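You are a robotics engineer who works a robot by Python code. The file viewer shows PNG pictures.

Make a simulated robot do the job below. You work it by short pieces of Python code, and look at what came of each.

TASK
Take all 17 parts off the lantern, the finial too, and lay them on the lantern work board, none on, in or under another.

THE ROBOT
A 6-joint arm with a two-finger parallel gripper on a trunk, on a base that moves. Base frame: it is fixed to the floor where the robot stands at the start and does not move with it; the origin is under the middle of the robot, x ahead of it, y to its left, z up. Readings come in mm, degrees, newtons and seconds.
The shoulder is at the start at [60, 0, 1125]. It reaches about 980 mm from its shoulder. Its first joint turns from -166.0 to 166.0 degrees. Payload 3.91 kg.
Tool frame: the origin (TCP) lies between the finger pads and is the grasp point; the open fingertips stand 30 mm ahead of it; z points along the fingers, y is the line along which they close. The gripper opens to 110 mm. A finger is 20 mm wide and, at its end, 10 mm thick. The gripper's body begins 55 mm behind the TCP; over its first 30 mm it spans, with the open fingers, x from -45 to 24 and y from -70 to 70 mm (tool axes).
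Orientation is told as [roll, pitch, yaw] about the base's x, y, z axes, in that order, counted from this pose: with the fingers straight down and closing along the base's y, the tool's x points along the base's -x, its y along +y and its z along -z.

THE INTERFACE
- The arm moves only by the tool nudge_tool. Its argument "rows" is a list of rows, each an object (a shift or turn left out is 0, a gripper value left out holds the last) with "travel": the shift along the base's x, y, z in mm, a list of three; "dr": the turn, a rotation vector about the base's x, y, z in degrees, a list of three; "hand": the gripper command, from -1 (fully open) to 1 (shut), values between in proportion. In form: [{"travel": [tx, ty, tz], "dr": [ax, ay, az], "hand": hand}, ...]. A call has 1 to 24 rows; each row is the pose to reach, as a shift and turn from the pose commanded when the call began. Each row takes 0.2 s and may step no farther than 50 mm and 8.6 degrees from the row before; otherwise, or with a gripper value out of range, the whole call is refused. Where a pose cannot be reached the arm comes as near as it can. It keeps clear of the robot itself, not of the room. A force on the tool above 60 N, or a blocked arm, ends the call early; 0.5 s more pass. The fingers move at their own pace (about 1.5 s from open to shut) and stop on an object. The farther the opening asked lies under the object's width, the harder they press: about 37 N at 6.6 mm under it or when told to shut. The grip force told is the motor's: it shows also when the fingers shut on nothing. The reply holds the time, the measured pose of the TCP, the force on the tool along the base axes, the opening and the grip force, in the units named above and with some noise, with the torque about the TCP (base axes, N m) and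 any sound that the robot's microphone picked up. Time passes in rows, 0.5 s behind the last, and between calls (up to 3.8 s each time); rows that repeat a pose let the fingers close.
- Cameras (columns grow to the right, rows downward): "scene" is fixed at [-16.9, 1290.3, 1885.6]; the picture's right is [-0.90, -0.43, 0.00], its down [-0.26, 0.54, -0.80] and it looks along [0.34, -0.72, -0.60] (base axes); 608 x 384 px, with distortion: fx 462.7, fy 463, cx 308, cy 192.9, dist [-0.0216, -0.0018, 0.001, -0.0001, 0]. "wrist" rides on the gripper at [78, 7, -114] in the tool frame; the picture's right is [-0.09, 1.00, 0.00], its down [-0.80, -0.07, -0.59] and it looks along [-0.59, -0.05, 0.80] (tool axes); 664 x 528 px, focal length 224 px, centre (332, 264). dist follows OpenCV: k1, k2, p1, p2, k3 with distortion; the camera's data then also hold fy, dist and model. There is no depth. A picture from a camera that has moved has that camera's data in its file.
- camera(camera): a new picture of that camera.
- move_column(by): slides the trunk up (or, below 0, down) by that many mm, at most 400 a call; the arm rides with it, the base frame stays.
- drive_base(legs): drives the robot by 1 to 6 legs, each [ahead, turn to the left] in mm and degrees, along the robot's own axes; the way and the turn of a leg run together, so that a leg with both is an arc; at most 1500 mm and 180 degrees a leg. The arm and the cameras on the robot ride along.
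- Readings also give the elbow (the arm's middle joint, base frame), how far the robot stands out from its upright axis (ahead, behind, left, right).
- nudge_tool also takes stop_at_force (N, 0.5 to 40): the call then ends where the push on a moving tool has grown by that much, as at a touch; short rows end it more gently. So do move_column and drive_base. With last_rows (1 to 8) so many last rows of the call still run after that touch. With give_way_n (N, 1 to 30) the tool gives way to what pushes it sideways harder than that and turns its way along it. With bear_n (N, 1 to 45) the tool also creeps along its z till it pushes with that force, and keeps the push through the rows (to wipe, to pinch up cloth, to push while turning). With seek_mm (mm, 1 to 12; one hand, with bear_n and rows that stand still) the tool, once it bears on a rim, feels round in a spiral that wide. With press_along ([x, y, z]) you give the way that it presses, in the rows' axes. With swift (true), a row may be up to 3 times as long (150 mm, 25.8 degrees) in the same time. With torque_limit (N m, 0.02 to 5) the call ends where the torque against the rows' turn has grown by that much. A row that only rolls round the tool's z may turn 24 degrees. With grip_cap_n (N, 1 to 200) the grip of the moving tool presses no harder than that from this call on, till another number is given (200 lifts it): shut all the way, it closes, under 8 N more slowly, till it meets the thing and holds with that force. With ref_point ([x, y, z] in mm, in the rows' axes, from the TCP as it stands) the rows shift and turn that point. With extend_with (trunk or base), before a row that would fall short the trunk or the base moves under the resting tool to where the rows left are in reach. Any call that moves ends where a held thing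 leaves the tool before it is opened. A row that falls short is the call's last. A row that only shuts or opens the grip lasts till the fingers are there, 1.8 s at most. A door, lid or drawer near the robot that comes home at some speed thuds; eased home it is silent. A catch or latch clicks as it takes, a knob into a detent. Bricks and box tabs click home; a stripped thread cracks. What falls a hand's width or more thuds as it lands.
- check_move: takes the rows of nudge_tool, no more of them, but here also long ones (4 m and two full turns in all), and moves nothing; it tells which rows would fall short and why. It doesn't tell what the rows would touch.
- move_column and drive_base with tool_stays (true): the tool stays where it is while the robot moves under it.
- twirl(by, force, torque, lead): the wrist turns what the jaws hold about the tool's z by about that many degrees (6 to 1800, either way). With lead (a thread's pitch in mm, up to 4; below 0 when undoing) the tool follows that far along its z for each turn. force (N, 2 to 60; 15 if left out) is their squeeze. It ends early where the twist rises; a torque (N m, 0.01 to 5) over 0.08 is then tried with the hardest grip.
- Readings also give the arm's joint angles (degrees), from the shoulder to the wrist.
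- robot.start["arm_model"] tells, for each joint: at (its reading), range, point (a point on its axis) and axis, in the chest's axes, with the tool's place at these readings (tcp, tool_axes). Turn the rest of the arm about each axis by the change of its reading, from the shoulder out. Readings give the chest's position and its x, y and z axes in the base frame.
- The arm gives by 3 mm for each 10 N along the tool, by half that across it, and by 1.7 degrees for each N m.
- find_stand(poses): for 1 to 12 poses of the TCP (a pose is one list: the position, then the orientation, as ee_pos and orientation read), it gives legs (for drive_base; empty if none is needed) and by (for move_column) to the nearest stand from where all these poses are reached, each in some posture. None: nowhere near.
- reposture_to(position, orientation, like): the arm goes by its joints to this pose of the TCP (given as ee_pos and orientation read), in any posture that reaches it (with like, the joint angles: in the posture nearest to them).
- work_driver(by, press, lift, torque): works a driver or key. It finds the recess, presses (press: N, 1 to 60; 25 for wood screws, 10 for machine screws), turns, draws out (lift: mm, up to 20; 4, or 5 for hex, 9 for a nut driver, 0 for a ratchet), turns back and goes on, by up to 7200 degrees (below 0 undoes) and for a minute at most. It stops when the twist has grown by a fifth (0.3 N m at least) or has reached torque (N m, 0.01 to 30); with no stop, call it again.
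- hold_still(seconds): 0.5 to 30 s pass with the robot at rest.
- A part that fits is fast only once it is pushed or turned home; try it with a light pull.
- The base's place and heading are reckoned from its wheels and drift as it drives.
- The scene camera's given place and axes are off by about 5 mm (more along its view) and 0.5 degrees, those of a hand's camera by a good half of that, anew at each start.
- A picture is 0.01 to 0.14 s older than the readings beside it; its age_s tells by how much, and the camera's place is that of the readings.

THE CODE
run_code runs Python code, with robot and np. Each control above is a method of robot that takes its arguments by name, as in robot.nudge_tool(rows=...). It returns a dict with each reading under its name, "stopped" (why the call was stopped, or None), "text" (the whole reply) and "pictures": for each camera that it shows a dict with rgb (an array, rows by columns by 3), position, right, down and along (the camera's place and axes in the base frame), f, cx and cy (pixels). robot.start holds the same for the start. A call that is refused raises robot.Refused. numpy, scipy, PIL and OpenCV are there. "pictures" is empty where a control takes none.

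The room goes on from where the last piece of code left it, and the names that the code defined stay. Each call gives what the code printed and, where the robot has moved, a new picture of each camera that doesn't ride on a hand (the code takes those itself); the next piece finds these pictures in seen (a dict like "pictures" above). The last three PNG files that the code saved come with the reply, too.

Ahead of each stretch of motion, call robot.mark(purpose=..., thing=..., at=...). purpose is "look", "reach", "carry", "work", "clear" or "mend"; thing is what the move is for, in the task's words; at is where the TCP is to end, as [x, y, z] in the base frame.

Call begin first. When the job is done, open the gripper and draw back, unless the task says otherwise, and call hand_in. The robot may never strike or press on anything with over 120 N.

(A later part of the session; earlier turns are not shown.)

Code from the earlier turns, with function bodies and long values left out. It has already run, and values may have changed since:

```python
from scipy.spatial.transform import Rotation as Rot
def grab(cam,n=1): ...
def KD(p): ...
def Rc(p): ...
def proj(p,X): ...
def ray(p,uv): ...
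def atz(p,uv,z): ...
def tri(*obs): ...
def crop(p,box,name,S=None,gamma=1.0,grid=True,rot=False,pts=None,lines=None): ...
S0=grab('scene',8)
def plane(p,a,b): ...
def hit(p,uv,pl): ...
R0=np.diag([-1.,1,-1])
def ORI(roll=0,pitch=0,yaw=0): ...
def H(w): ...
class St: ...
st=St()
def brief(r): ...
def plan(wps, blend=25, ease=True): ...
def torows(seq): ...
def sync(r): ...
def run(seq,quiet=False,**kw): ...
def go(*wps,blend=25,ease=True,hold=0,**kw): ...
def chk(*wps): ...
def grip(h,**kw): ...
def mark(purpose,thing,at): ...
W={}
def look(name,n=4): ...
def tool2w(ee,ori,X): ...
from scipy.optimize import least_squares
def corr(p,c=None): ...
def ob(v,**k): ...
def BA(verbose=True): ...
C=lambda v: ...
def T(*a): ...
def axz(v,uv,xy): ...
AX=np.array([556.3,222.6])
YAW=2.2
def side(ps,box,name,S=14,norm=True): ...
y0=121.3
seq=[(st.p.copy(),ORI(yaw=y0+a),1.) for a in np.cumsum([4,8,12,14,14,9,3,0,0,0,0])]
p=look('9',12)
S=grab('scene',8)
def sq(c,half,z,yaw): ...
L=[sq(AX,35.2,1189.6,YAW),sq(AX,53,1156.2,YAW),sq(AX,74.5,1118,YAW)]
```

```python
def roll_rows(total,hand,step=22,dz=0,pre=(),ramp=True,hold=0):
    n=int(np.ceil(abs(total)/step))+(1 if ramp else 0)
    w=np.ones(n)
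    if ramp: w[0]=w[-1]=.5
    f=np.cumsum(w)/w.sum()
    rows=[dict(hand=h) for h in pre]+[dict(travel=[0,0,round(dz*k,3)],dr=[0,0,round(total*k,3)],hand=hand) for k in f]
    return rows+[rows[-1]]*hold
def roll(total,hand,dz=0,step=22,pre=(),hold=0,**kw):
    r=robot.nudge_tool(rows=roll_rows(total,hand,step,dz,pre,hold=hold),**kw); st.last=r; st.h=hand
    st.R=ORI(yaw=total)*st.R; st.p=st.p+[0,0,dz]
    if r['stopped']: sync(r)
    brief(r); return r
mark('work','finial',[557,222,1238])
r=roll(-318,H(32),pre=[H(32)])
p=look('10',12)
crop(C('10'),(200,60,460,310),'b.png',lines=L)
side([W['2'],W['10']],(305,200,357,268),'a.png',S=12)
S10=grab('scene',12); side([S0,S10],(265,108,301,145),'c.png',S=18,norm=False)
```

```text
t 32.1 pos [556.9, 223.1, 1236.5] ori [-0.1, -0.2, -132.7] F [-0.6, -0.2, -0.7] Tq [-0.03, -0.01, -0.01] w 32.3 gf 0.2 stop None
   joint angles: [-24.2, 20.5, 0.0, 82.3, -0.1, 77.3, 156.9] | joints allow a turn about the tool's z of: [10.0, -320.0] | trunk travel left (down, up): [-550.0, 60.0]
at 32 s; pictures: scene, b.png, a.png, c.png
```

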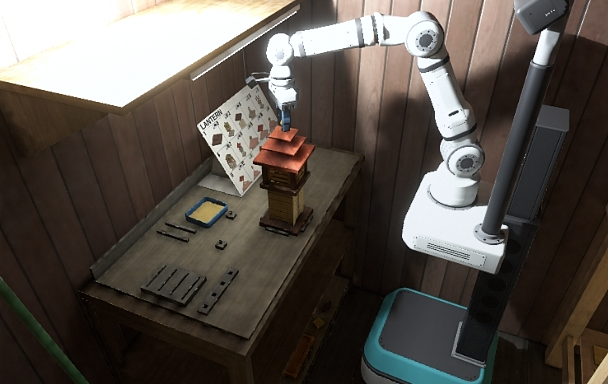

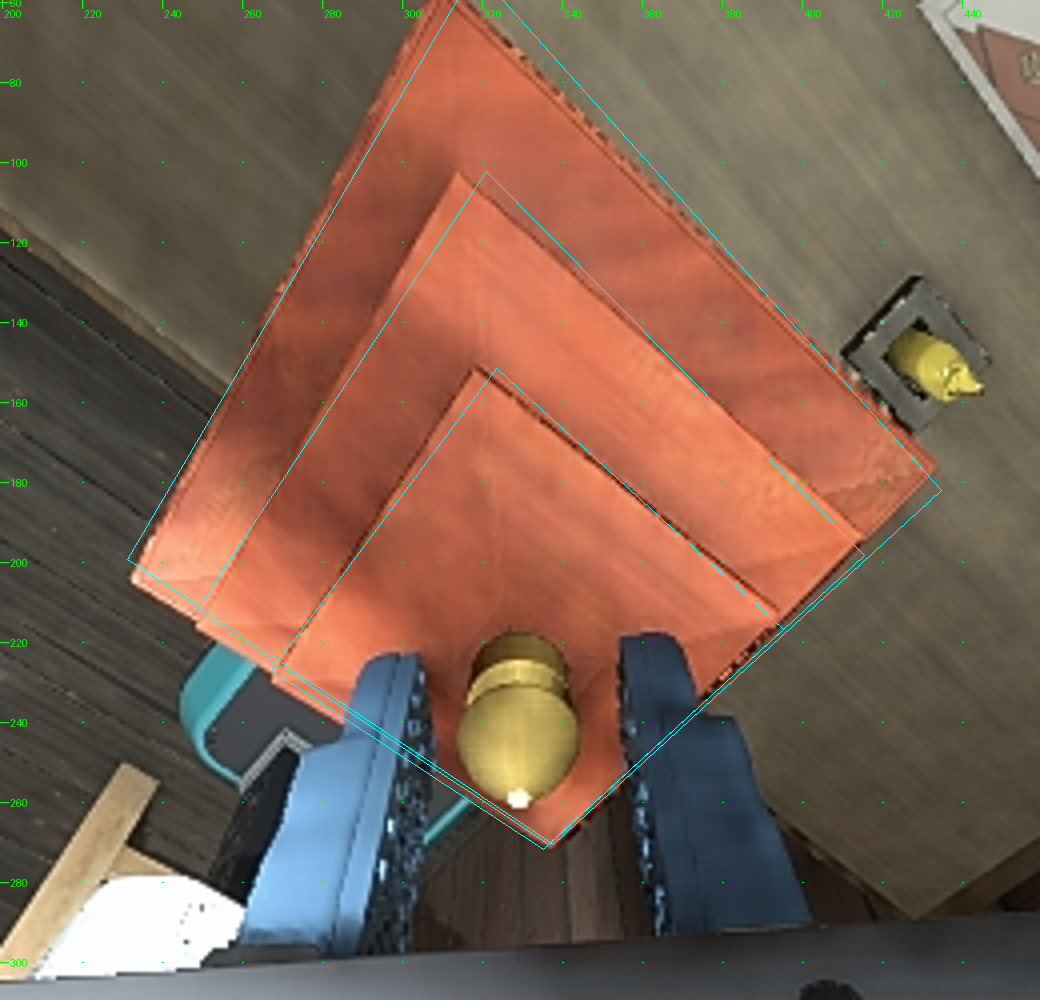

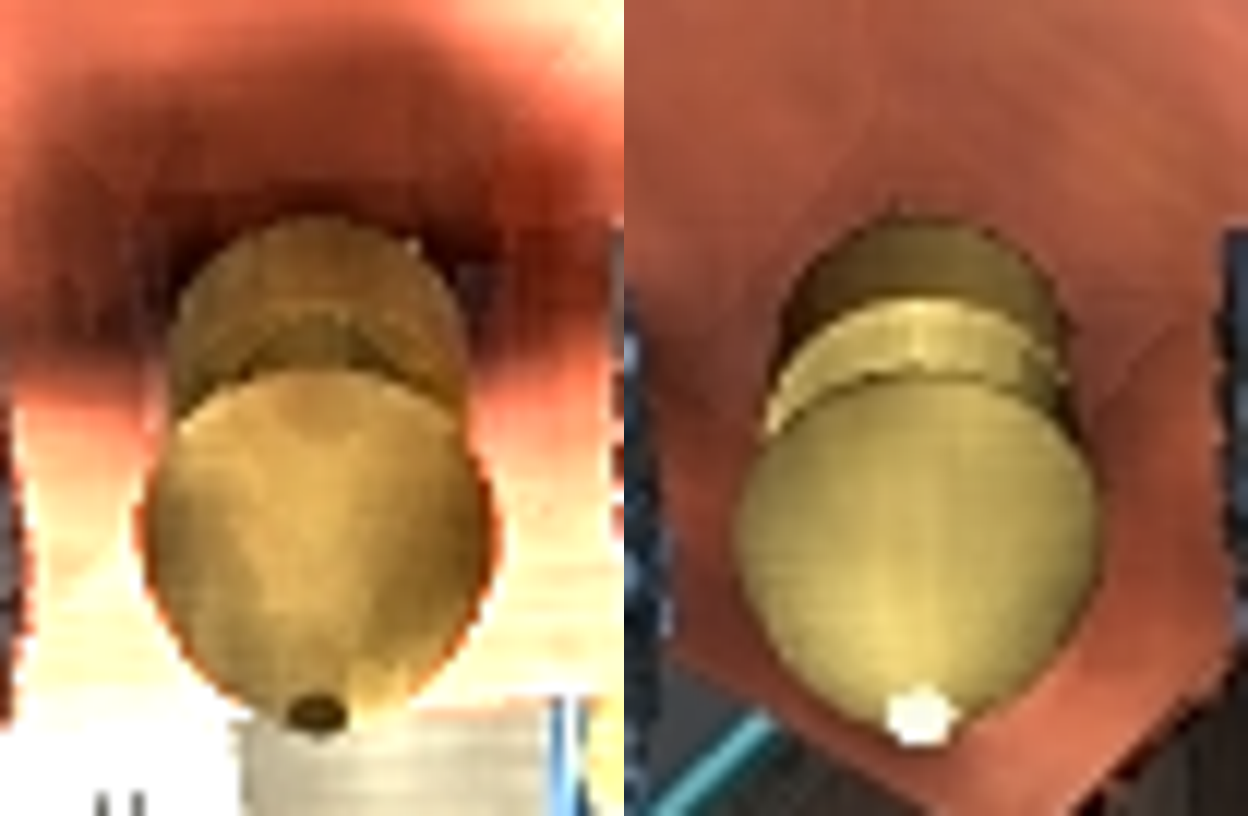

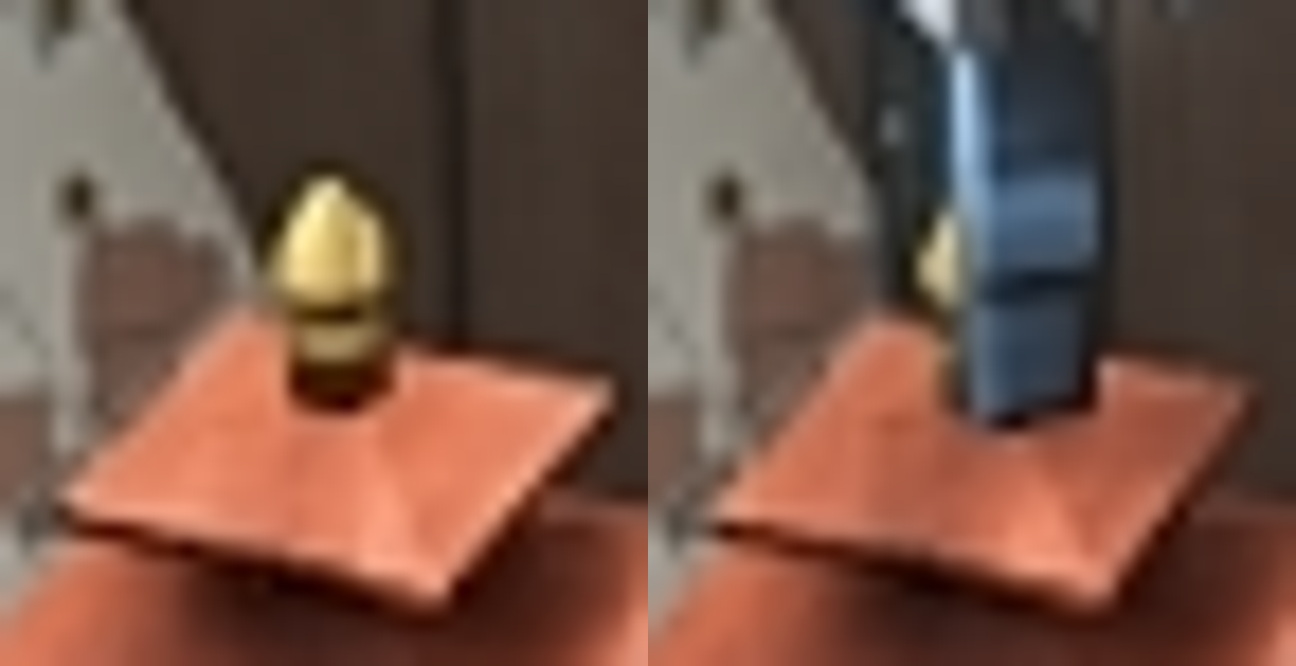

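```python
go(dict(p=st.p+[-0.5,0.4,0.5]),quiet=True) if False else None
r=run([(st.p+[-0.5,0.4,0.0],st.R,1.),(st.p+[-0.5,0.4,0.0],st.R,1.)]*3)
r=roll(158,1.,dz=1.5,step=9,hold=3,torque_limit=0.4)
p=look('11',12)
crop(C('11'),(200,60,460,310),'b.png',lines=L)
side([W['10'],W['11']],(305,200,357,268),'a.png',S=12)
```

```text
t 34.5 pos [556.0, 222.2, 1235.7] ori [0.0, -0.2, -132.7] F [0.3, -1.4, 1.9] Tq [0.05, 0.01, 0.01] w 18.3 gf 37.1 stop None
   mean force: [-0.15, -0.57, 0.89] | joint angles: [-24.3, 20.4, 0.0, 82.5, -0.1, 77.2, 157.0] | joints allow a turn about the tool's z of: [10.0, -320.0] | trunk travel left (down, up): [-550.0, 60.0]
t 41.7 pos [555.9, 222.3, 1235.6] ori [-0.2, -0.2, 25.4] F [1.2, 1.1, -0.5] Tq [-0.04, -0.03, -0.04] w 18.1 gf 37.0 stop None
   mean force: [0.49, 0.4, 0.17] | joint angles: [-24.3, 20.2, 0.0, 82.8, -0.1, 76.8, -1.2] | joints allow a turn about the tool's z of: [170.0, -170.0] | trunk travel left (down, up): [-550.0, 60.0]
at 42 s; pictures: scene, b.png, a.png
```

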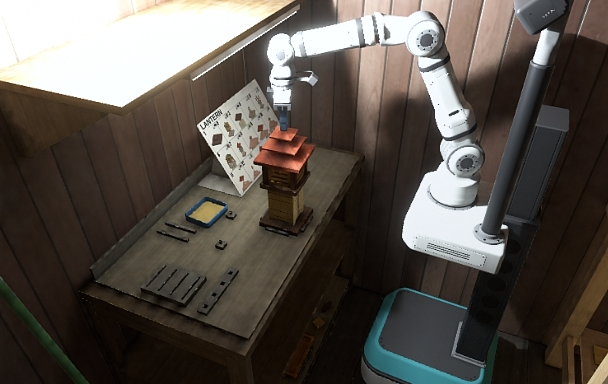

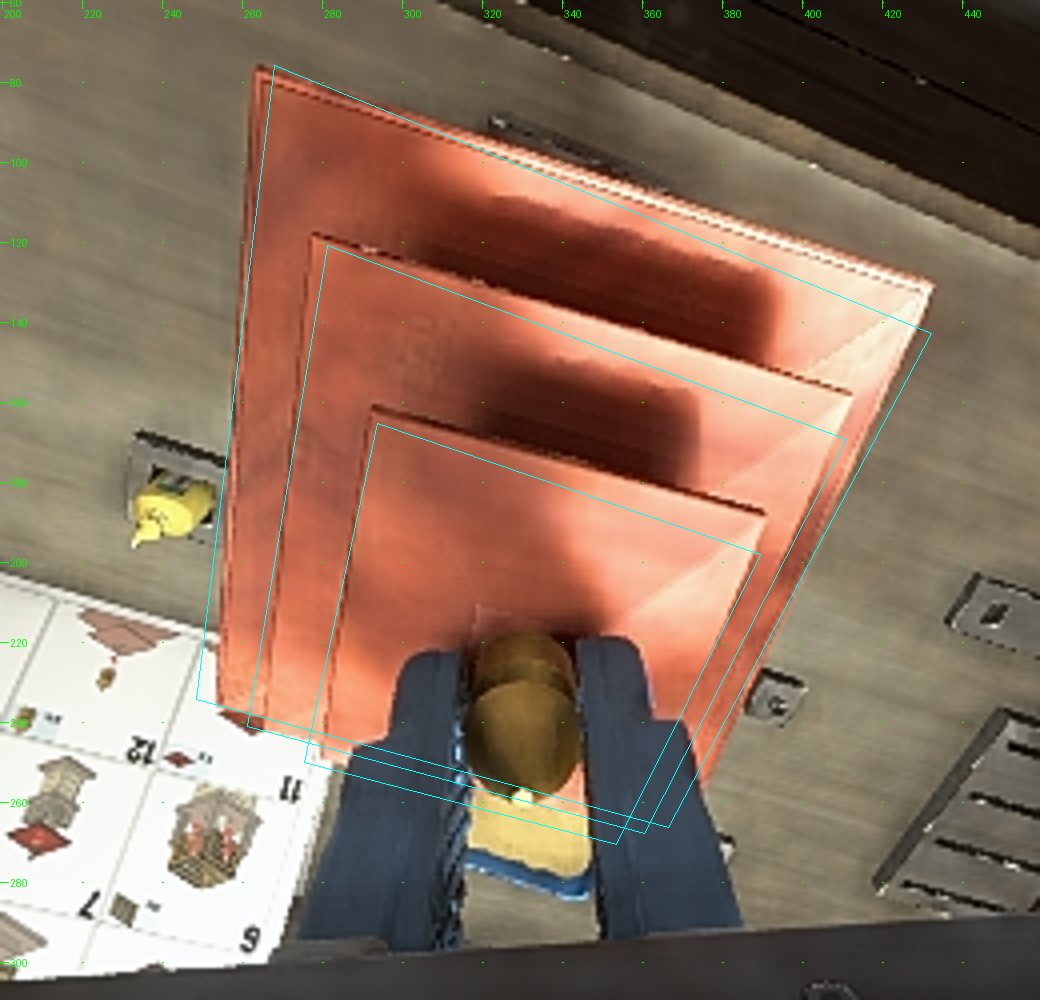

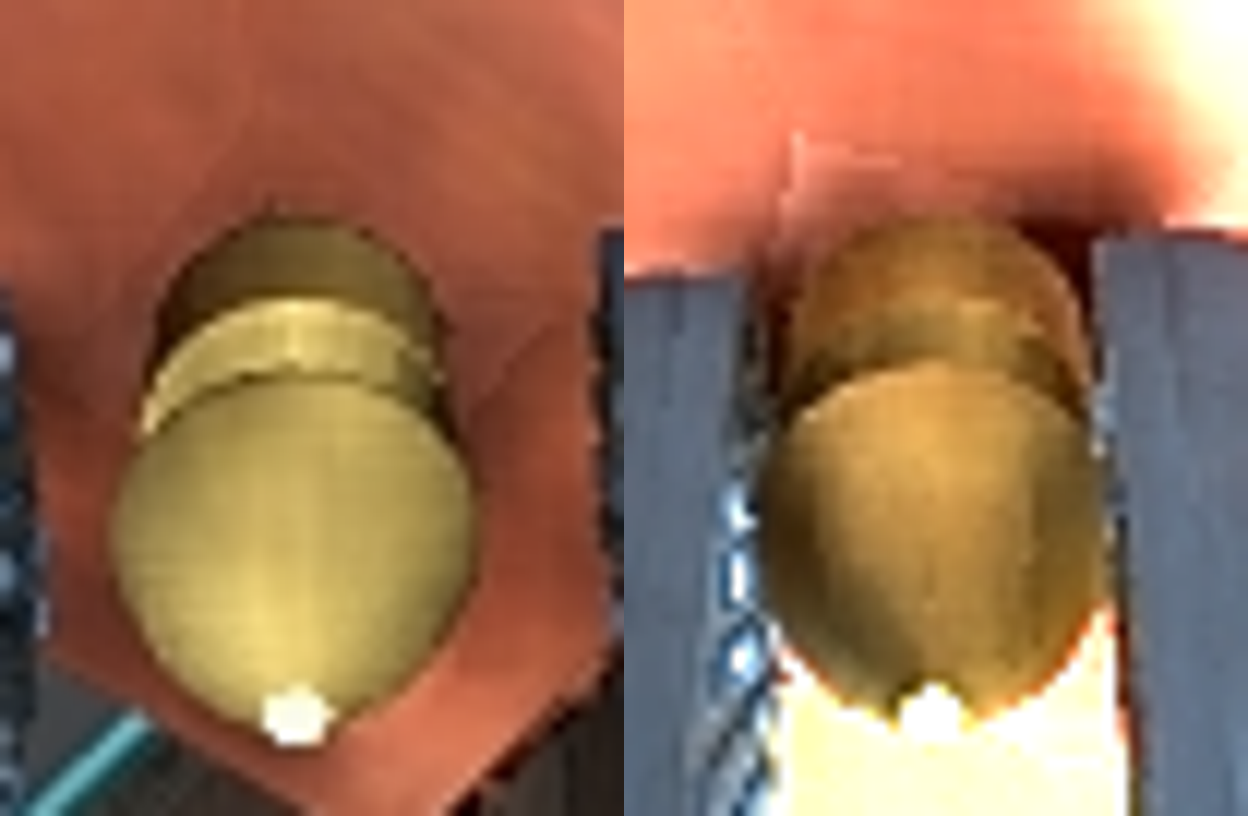

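```python
def camtool(v):
    p=W[v]; R=Rc(p); return p['position'],R
p=W['1']; Rt=ORI(*p['ori']).as_matrix()@R0
RCT=Rc(p)@Rt  # cam<-tool
pct=Rt.T@(p['position']-p['ee']); print(pct.round(2)); 
for v in ['1','2','3','4','5','6','7','8','9','10','11']:
    p=W[v]; Rt=RCT.T@Rc(p); Rt=Rt.T; tcp=p['position']-Rt@pct
    print(v,tcp.round(1),p['ee'],Rot.from_matrix(Rt@R0).as_euler('xyz',degrees=True).round(2))
crop(W['11'],(250,100,430,280),'a.png')
S11=grab('scene',12); side([S0,S10,S11],(245,108,321,200),'c.png',S=6,norm=False)
```

```text
[  78.74    5.93 -113.59]
1 [ 556.7  219.3 1304.1] [ 556.7  219.3 1304.1] [-0.1 -0.2  1.9]
2 [ 556.8  222.5 1237.5] [ 556.5  221.2 1237.8] [-0.27 -0.35  2.37]
3 [ 556.4  221.9 1263.6] [ 556.6  222.  1262.1] [-0.23 -0.18  2.44]
4 [ 555.4  223.5 1237.3] [ 555.5  223.7 1238. ] [-0.16 -0.26  2.41]
5 [ 554.   223.5 1236.7] [ 556.5  221.3 1237.2] [-0.19 -0.   52.15]
6 [ 556.   223.1 1237.5] [ 556.5  221.1 1237.6] [-0.16 -0.09 61.22]
7 [ 555.8  222.3 1243.3] [ 556.   222.  1243.6] [-0.2  -0.11 61.18]
8 [ 553.5  221.1 1238. ] [ 557.2  222.  1238.2] [-2.1000e-01 -8.0000e-02  1.2117e+02]
9 [ 553.1  221.8 1236.7] [ 557.2  222.4 1238.2] [-2.8000e-01 -6.0000e-02 -1.7453e+02]
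10 [ 555.7  221.9 1236.2] [ 556.9  223.1 1236.5] [-9.0000e-02 -3.1000e-01 -1.3281e+02]
11 [ 553.7  223.7 1235.4] [ 555.9  222.3 1235.6] [-0.22 -0.24 25.37]
at 42 s; pictures: a.png, c.png
```

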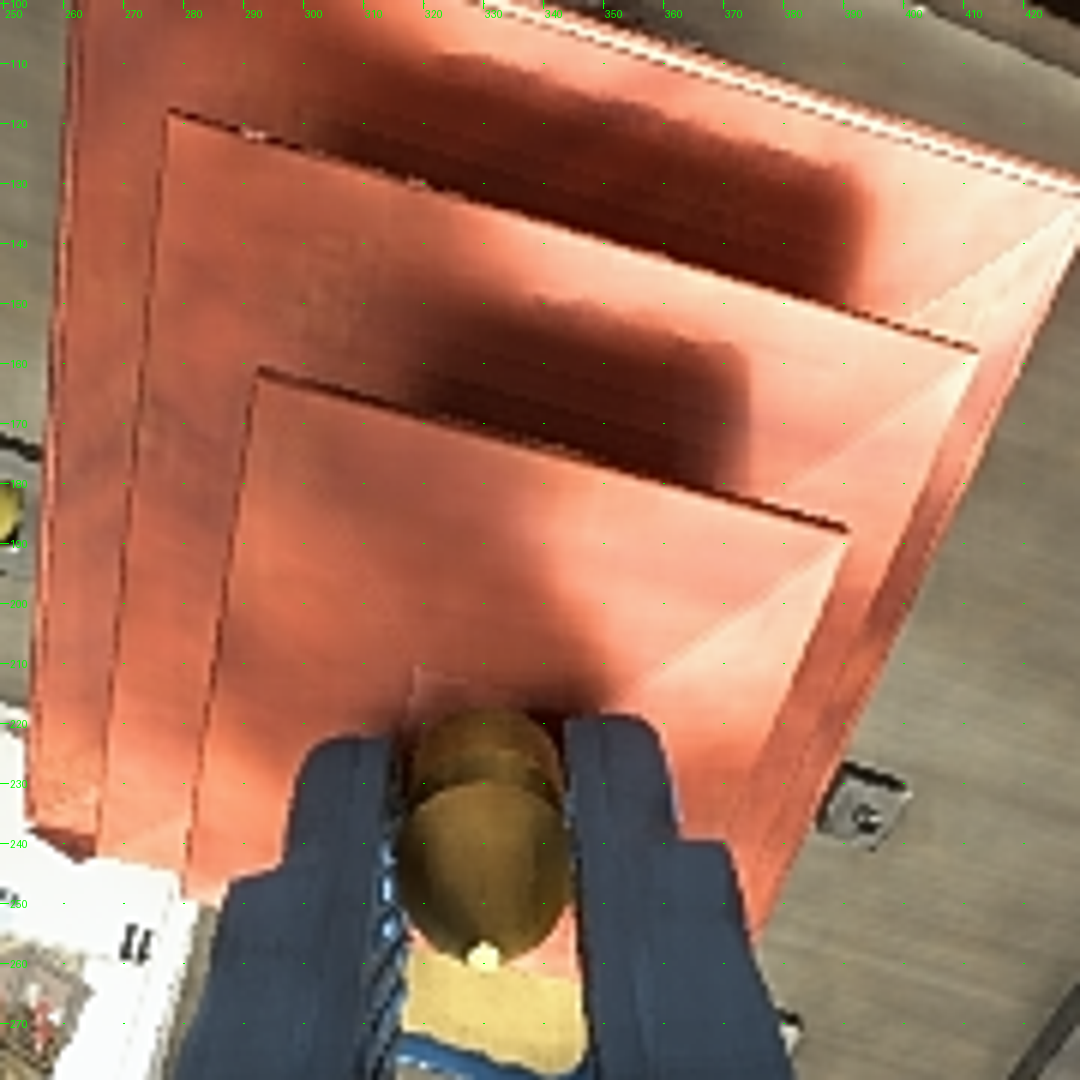

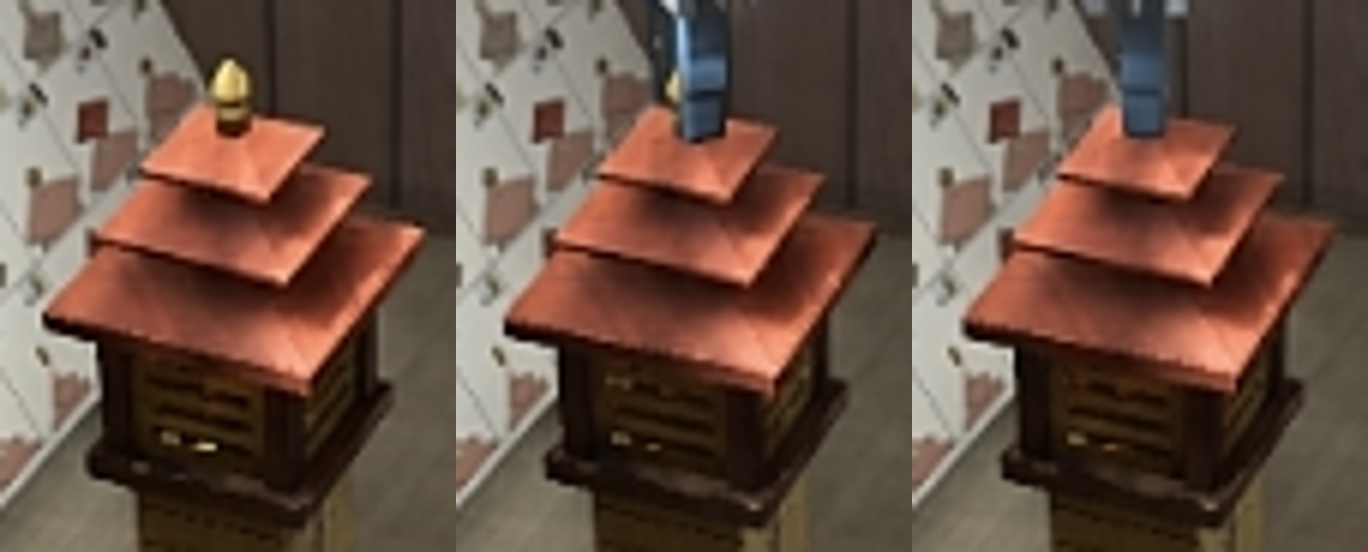

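```python
def toolcam():
    q=dict(W['1']); q['position']=np.array([78.,7,-114]); q['right'],q['down'],q['along']=RCT; 
    return corr(q)
print(RCT.round(3))
TC=toolcam()
def fitroof(obs,yaw0):
    # obs: (half,dz,sx,sy,uv); tool frame, z down
    def f(x):
        a=np.radians(x[3]); M=np.array([[np.cos(a),-np.sin(a)],[np.sin(a),np.cos(a)]])
        X=[[*(x[:2]+M@np.array([sx,sy])*h),x[2]+dz] for h,dz,sx,sy,uv in obs]
        return (proj(TC,X)-np.array([o[4] for o in obs])).ravel()
    s=least_squares(f,[0,0,48,yaw0]); return s.x,np.abs(s.fun).max()
D={'3':([(35.2,0,1,-1,(276.5,179.3)),(35.2,0,1,1,(377.5,170)),(53,33.4,1,-1,(256.3,144.5)),(53,33.4,1,1,(395.5,131.5))],217.7,0),
'5':([(35.2,0,1,-1,(327.8,151.3)),(35.2,0,1,1,(394.5,220)),(35.2,0,-1,-1,(267.3,223)),(35.2,0,-1,1,(332.8,272)),(53,33.4,1,-1,(326.8,103.3)),(53,33.4,1,1,(414.5,203))],218.2,45),
'10':([(35.2,0,1,-1,(318.5,151.3)),(35.2,0,1,1,(395,213)),(35.2,0,-1,-1,(267.3,229)),(53,33.4,1,-1,(313.8,102.5)),(53,33.4,1,1,(415,194.5)),(53,33.4,-1,-1,(248,215.5))],217.6,40),
'11':([(35.2,0,1,-1,(292.3,161)),(35.2,0,1,1,(390.8,187.7)),(35.2,0,-1,-1,(279.5,249.5)),(53,33.4,1,-1,(277.3,117.8)),(53,33.4,1,1,(412.3,157.7)),(53,33.4,-1,-1,(265,242.5))],217.5,20)}
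for v,(o,row,y0) in D.items():
    x,e=fitroof(o,y0)
    zs=np.linspace(25,45,201); rows=proj(TC,[[x[0]+8.5,x[1],z] for z in zs])[:,1]
    zc=np.interp(row,rows[::-1],zs[::-1]); print(v,x.round(2),round(e,2),'collar above eave',round(x[2]-zc,2))
```

```text
[[-0.087  0.996 -0.001]
 [-0.802 -0.071 -0.593]
 [-0.59  -0.05   0.806]]
3 [ 0.32  1.42 47.63  0.11] 0.46 collar above eave 11.73
5 [3.000e-02 1.200e+00 4.753e+01 4.812e+01] 0.61 collar above eave 11.78
10 [ 1.11  0.21 45.74 42.24] 0.64 collar above eave 11.15
11 [ 1.7   1.31 45.06 19.27] 0.76 collar above eave 11.77
at 42 s; pictures: none, as the robot has not moved
```

```python
mark('work','finial',[556,222,1243])
r=go(dict(p=st.p+[0,0,5],v=1.7),stop_at_force=7,hold=4)
p=look('12',8)
side([W['11'],W['12']],(270,140,410,280),'a.png',S=5,norm=False)
```

```text
t 43.5 pos [555.9, 223.2, 1243.5] ori [-0.2, -0.2, 25.4] F [0.3, -0.1, -3.2] Tq [-0.02, 0.02, 0.01] w 18.1 gf 37.1 stop None
   mean force: [0.06, 0.3, -3.9] | joint angles: [-24.2, 20.0, 0.0, 82.0, -0.1, 77.8, -1.2] | joints allow a turn about the tool's z of: [170.0, -170.0] | trunk travel left (down, up): [-550.0, 60.0]
at 44 s; pictures: scene, a.png
```

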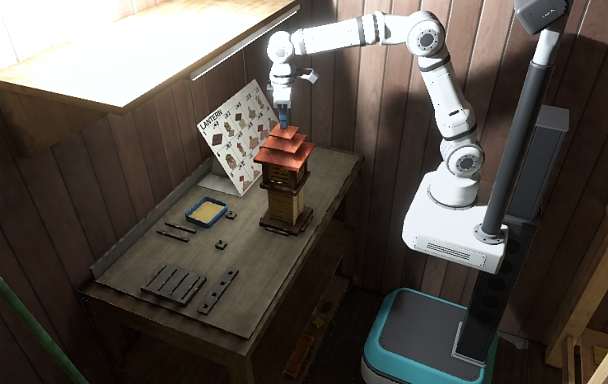

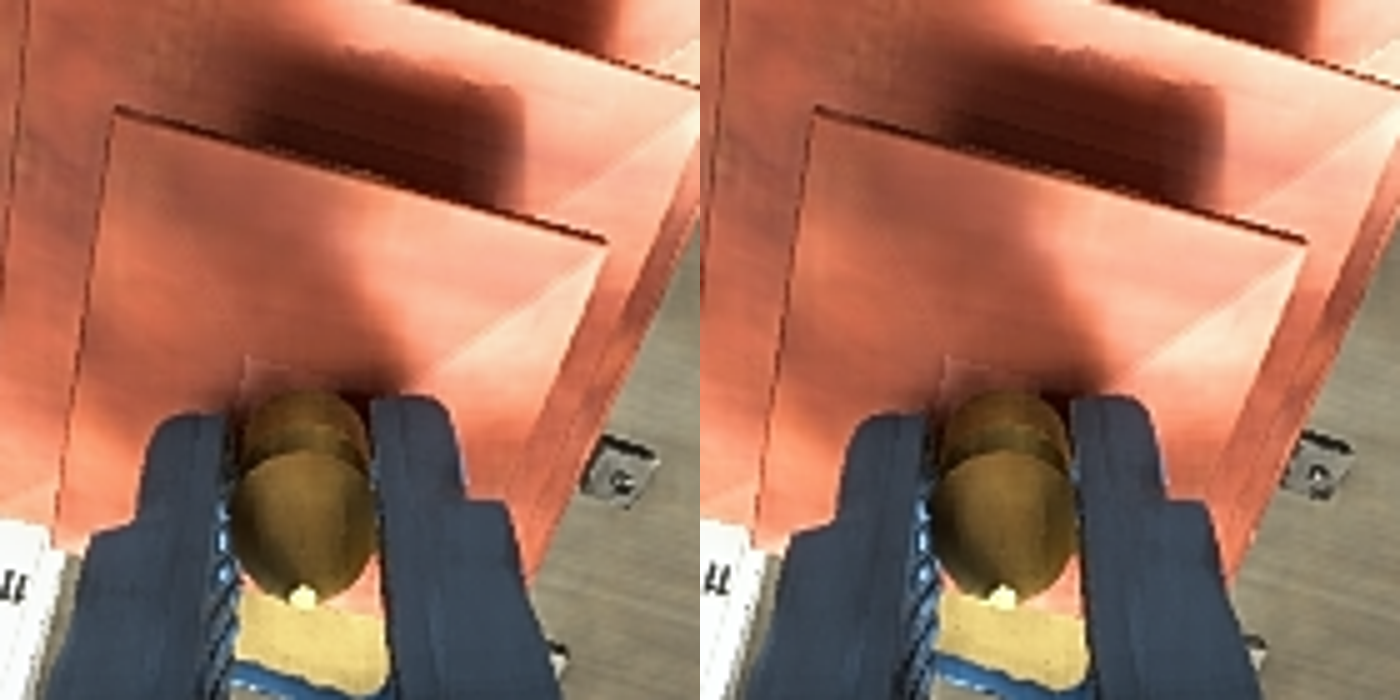

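```python
mark('work','finial',[556,222,1239])
r=go(dict(p=st.p+[0,0,-3.5],v=1.7),hold=3)
p=look('13',8)
r=roll(-45,1.,step=4,hold=4,torque_limit=0.4)
p=look('14',8)
side([W['13'],W['14']],(305,200,357,268),'a.png',S=12)
crop(W['14'],(250,100,430,280),'b.png')
```

```text
t 45.0 pos [555.4, 222.1, 1239.0] ori [-0.2, -0.2, 25.4] F [0.8, 0.1, -4.3] Tq [0.05, -0.01, 0.02] w 18.1 gf 36.9 stop None
   mean force: [-0.08, -0.15, -4.02] | joint angles: [-24.2, 20.1, 0.0, 82.5, -0.1, 77.2, -1.2] | joints allow a turn about the tool's z of: [170.0, -170.0] | trunk travel left (down, up): [-550.0, 60.0]
t 48.5 pos [555.1, 222.5, 1239.4] ori [-0.3, 0.1, -19.5] F [-0.8, 0.8, -3.6] Tq [0.0, 0.0, 0.04] w 18.1 gf 36.9 stop None
   mean force: [-0.16, 0.04, -4.08] | joint angles: [-24.3, 20.3, 0.0, 82.1, -0.2, 77.9, 43.9] | joints allow a turn about the tool's z of: [120.0, -210.0] | trunk travel left (down, up): [-550.0, 60.0]
at 49 s; pictures: scene, a.png, b.png
```

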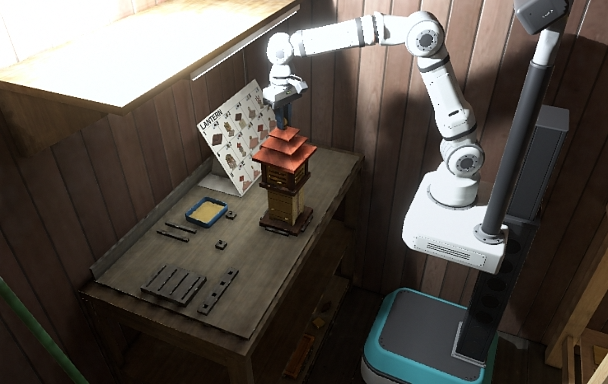

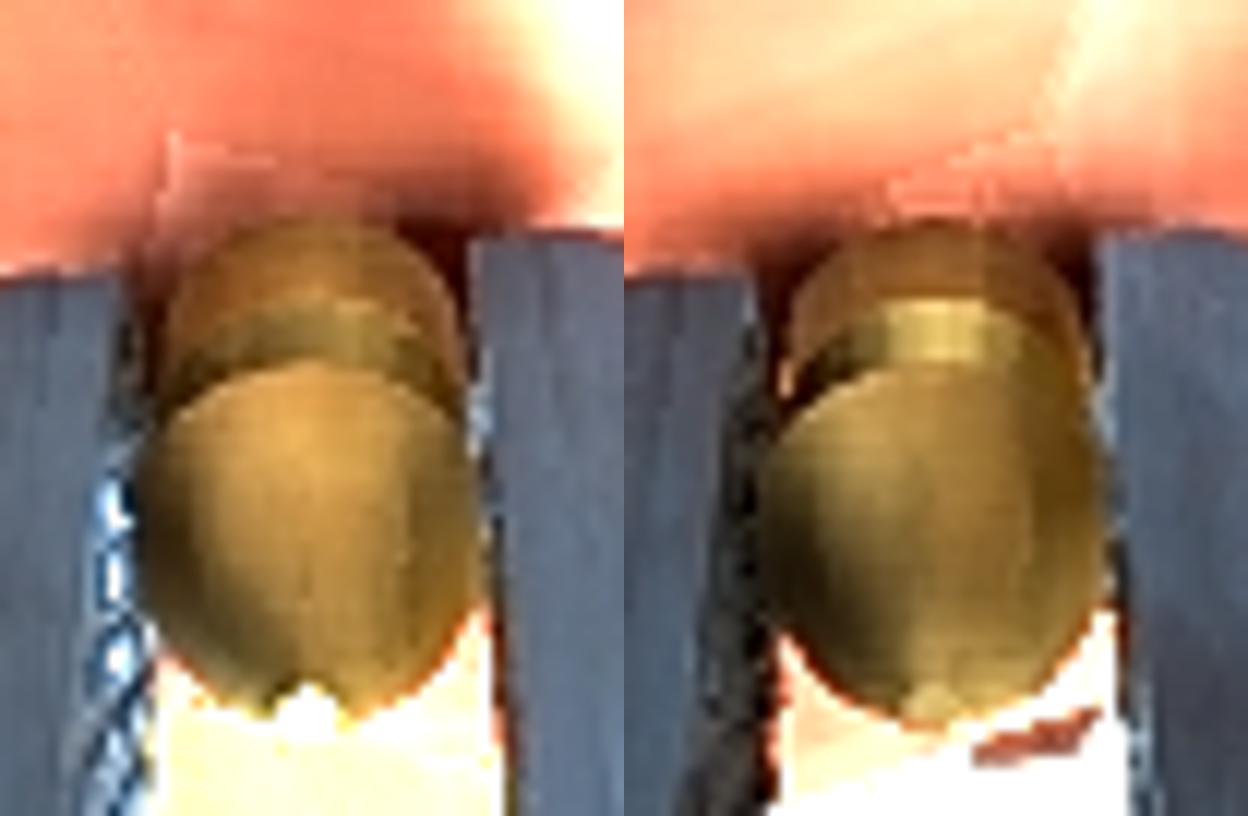

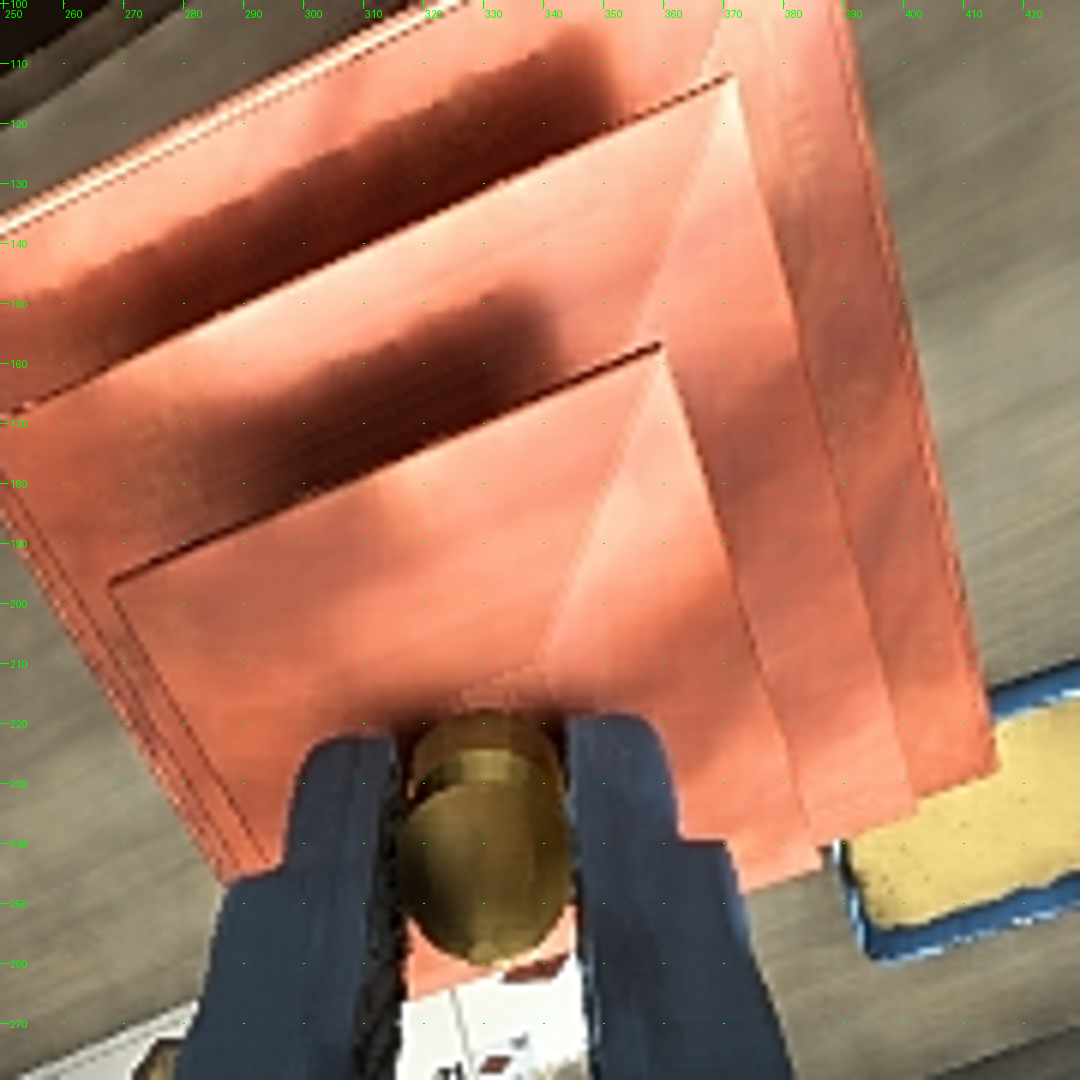

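```python
mark('work','finial',[556,222,1239])
r=roll(135,1.,step=8,hold=4,torque_limit=0.14)
p=look('15',12)
side([W['13'],W['15']],(305,200,357,268),'a.png',S=12)
crop(W['15'],(250,100,430,280),'b.png')
```

```text
t 49.7 pos [556.2, 222.8, 1239.1] ori [-0.4, 0.2, -5.7] F [0.1, 0.1, -3.9] Tq [0.01, -0.02, -0.01] w 18.1 gf 36.8 stop stopped in row 4: the torque grew by the amount asked; the commanded pose is now the measured one
   joint angles: [-24.3, 20.4, 0.0, 82.0, -0.2, 77.9, 30.1] | joints allow a turn about the tool's z of: [140.0, -200.0] | trunk travel left (down, up): [-550.0, 60.0] | stopped in row 4: the torque grew by the amount asked; the commanded pose is now the measured one
at 50 s; pictures: scene, a.png, b.png
```

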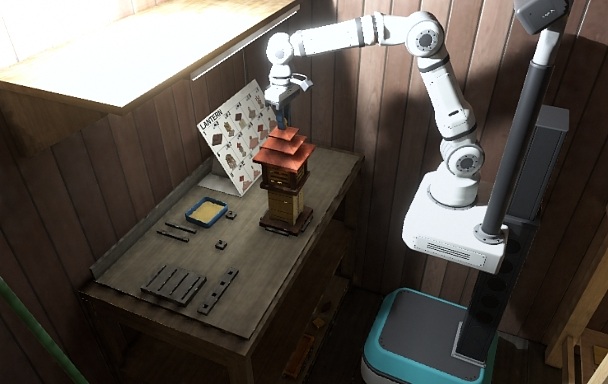

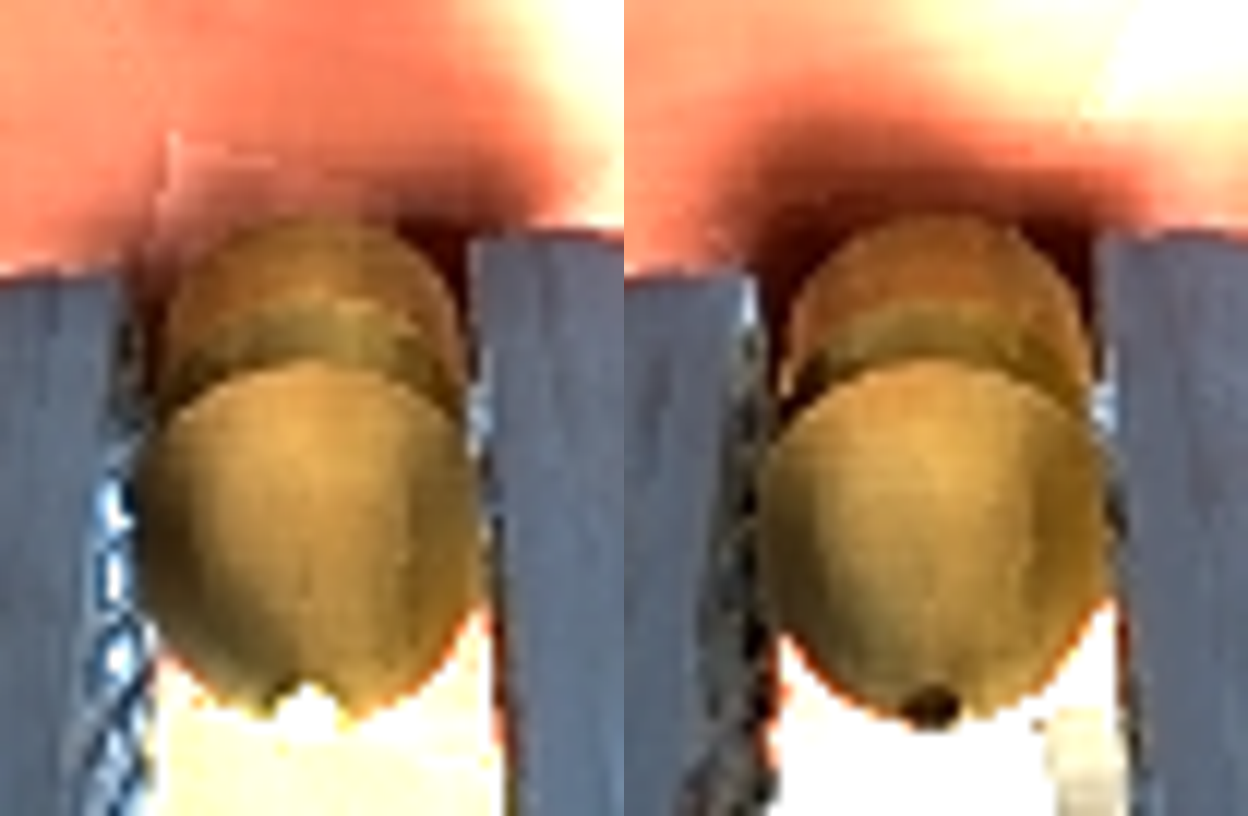

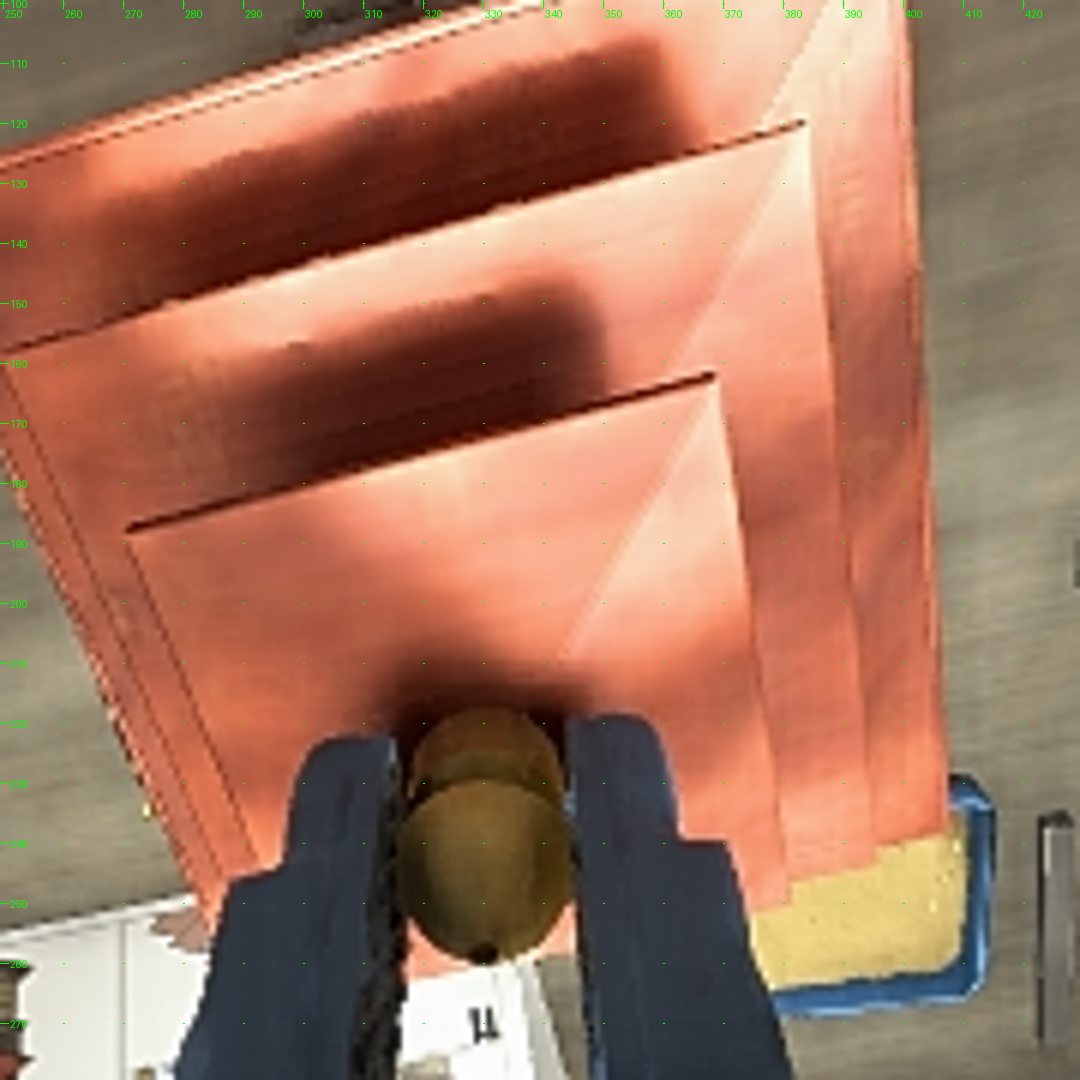

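```python
r=roll(100,1.,step=6,hold=3,torque_limit=0.4)
p=look('16',12)
if r['wrist_force'][2]<-2.2 and not r['stopped']:
    r=roll(90,1.,step=6,hold=3,torque_limit=0.4)
p=look('17',12)
side([W['15'],W['16'],W['17']],(305,200,357,268),'a.png',S=9)
crop(W['16'],(230,80,440,290),'b.png');crop(W['17'],(230,80,440,290),'c.png')
```

```text
t 56.0 pos [554.7, 223.6, 1239.8] ori [-0.3, 0.2, 94.2] F [0.2, 0.0, -4.6] Tq [0.03, -0.02, -0.02] w 17.7 gf 37.0 stop None
   mean force: [0.24, 0.02, -4.35] | joint angles: [-24.3, 20.0, 0.0, 82.5, -0.3, 77.3, -69.9] | joints allow a turn about the tool's z of: [240.0, -100.0] | trunk travel left (down, up): [-550.0, 60.0]
t 61.9 pos [555.9, 222.2, 1239.0] ori [-0.2, 0.1, -175.9] F [0.4, -0.3, -5.2] Tq [-0.01, -0.04, 0.0] w 17.9 gf 36.8 stop None
   mean force: [-0.13, -0.19, -4.11] | joint angles: [-24.1, 20.2, 0.0, 82.3, 0.1, 77.4, -160.0] | joints allow a turn about the tool's z of: [330.0, -10.0] | trunk travel left (down, up): [-550.0, 60.0]
at 62 s; pictures: scene, a.png, b.png, c.png
```

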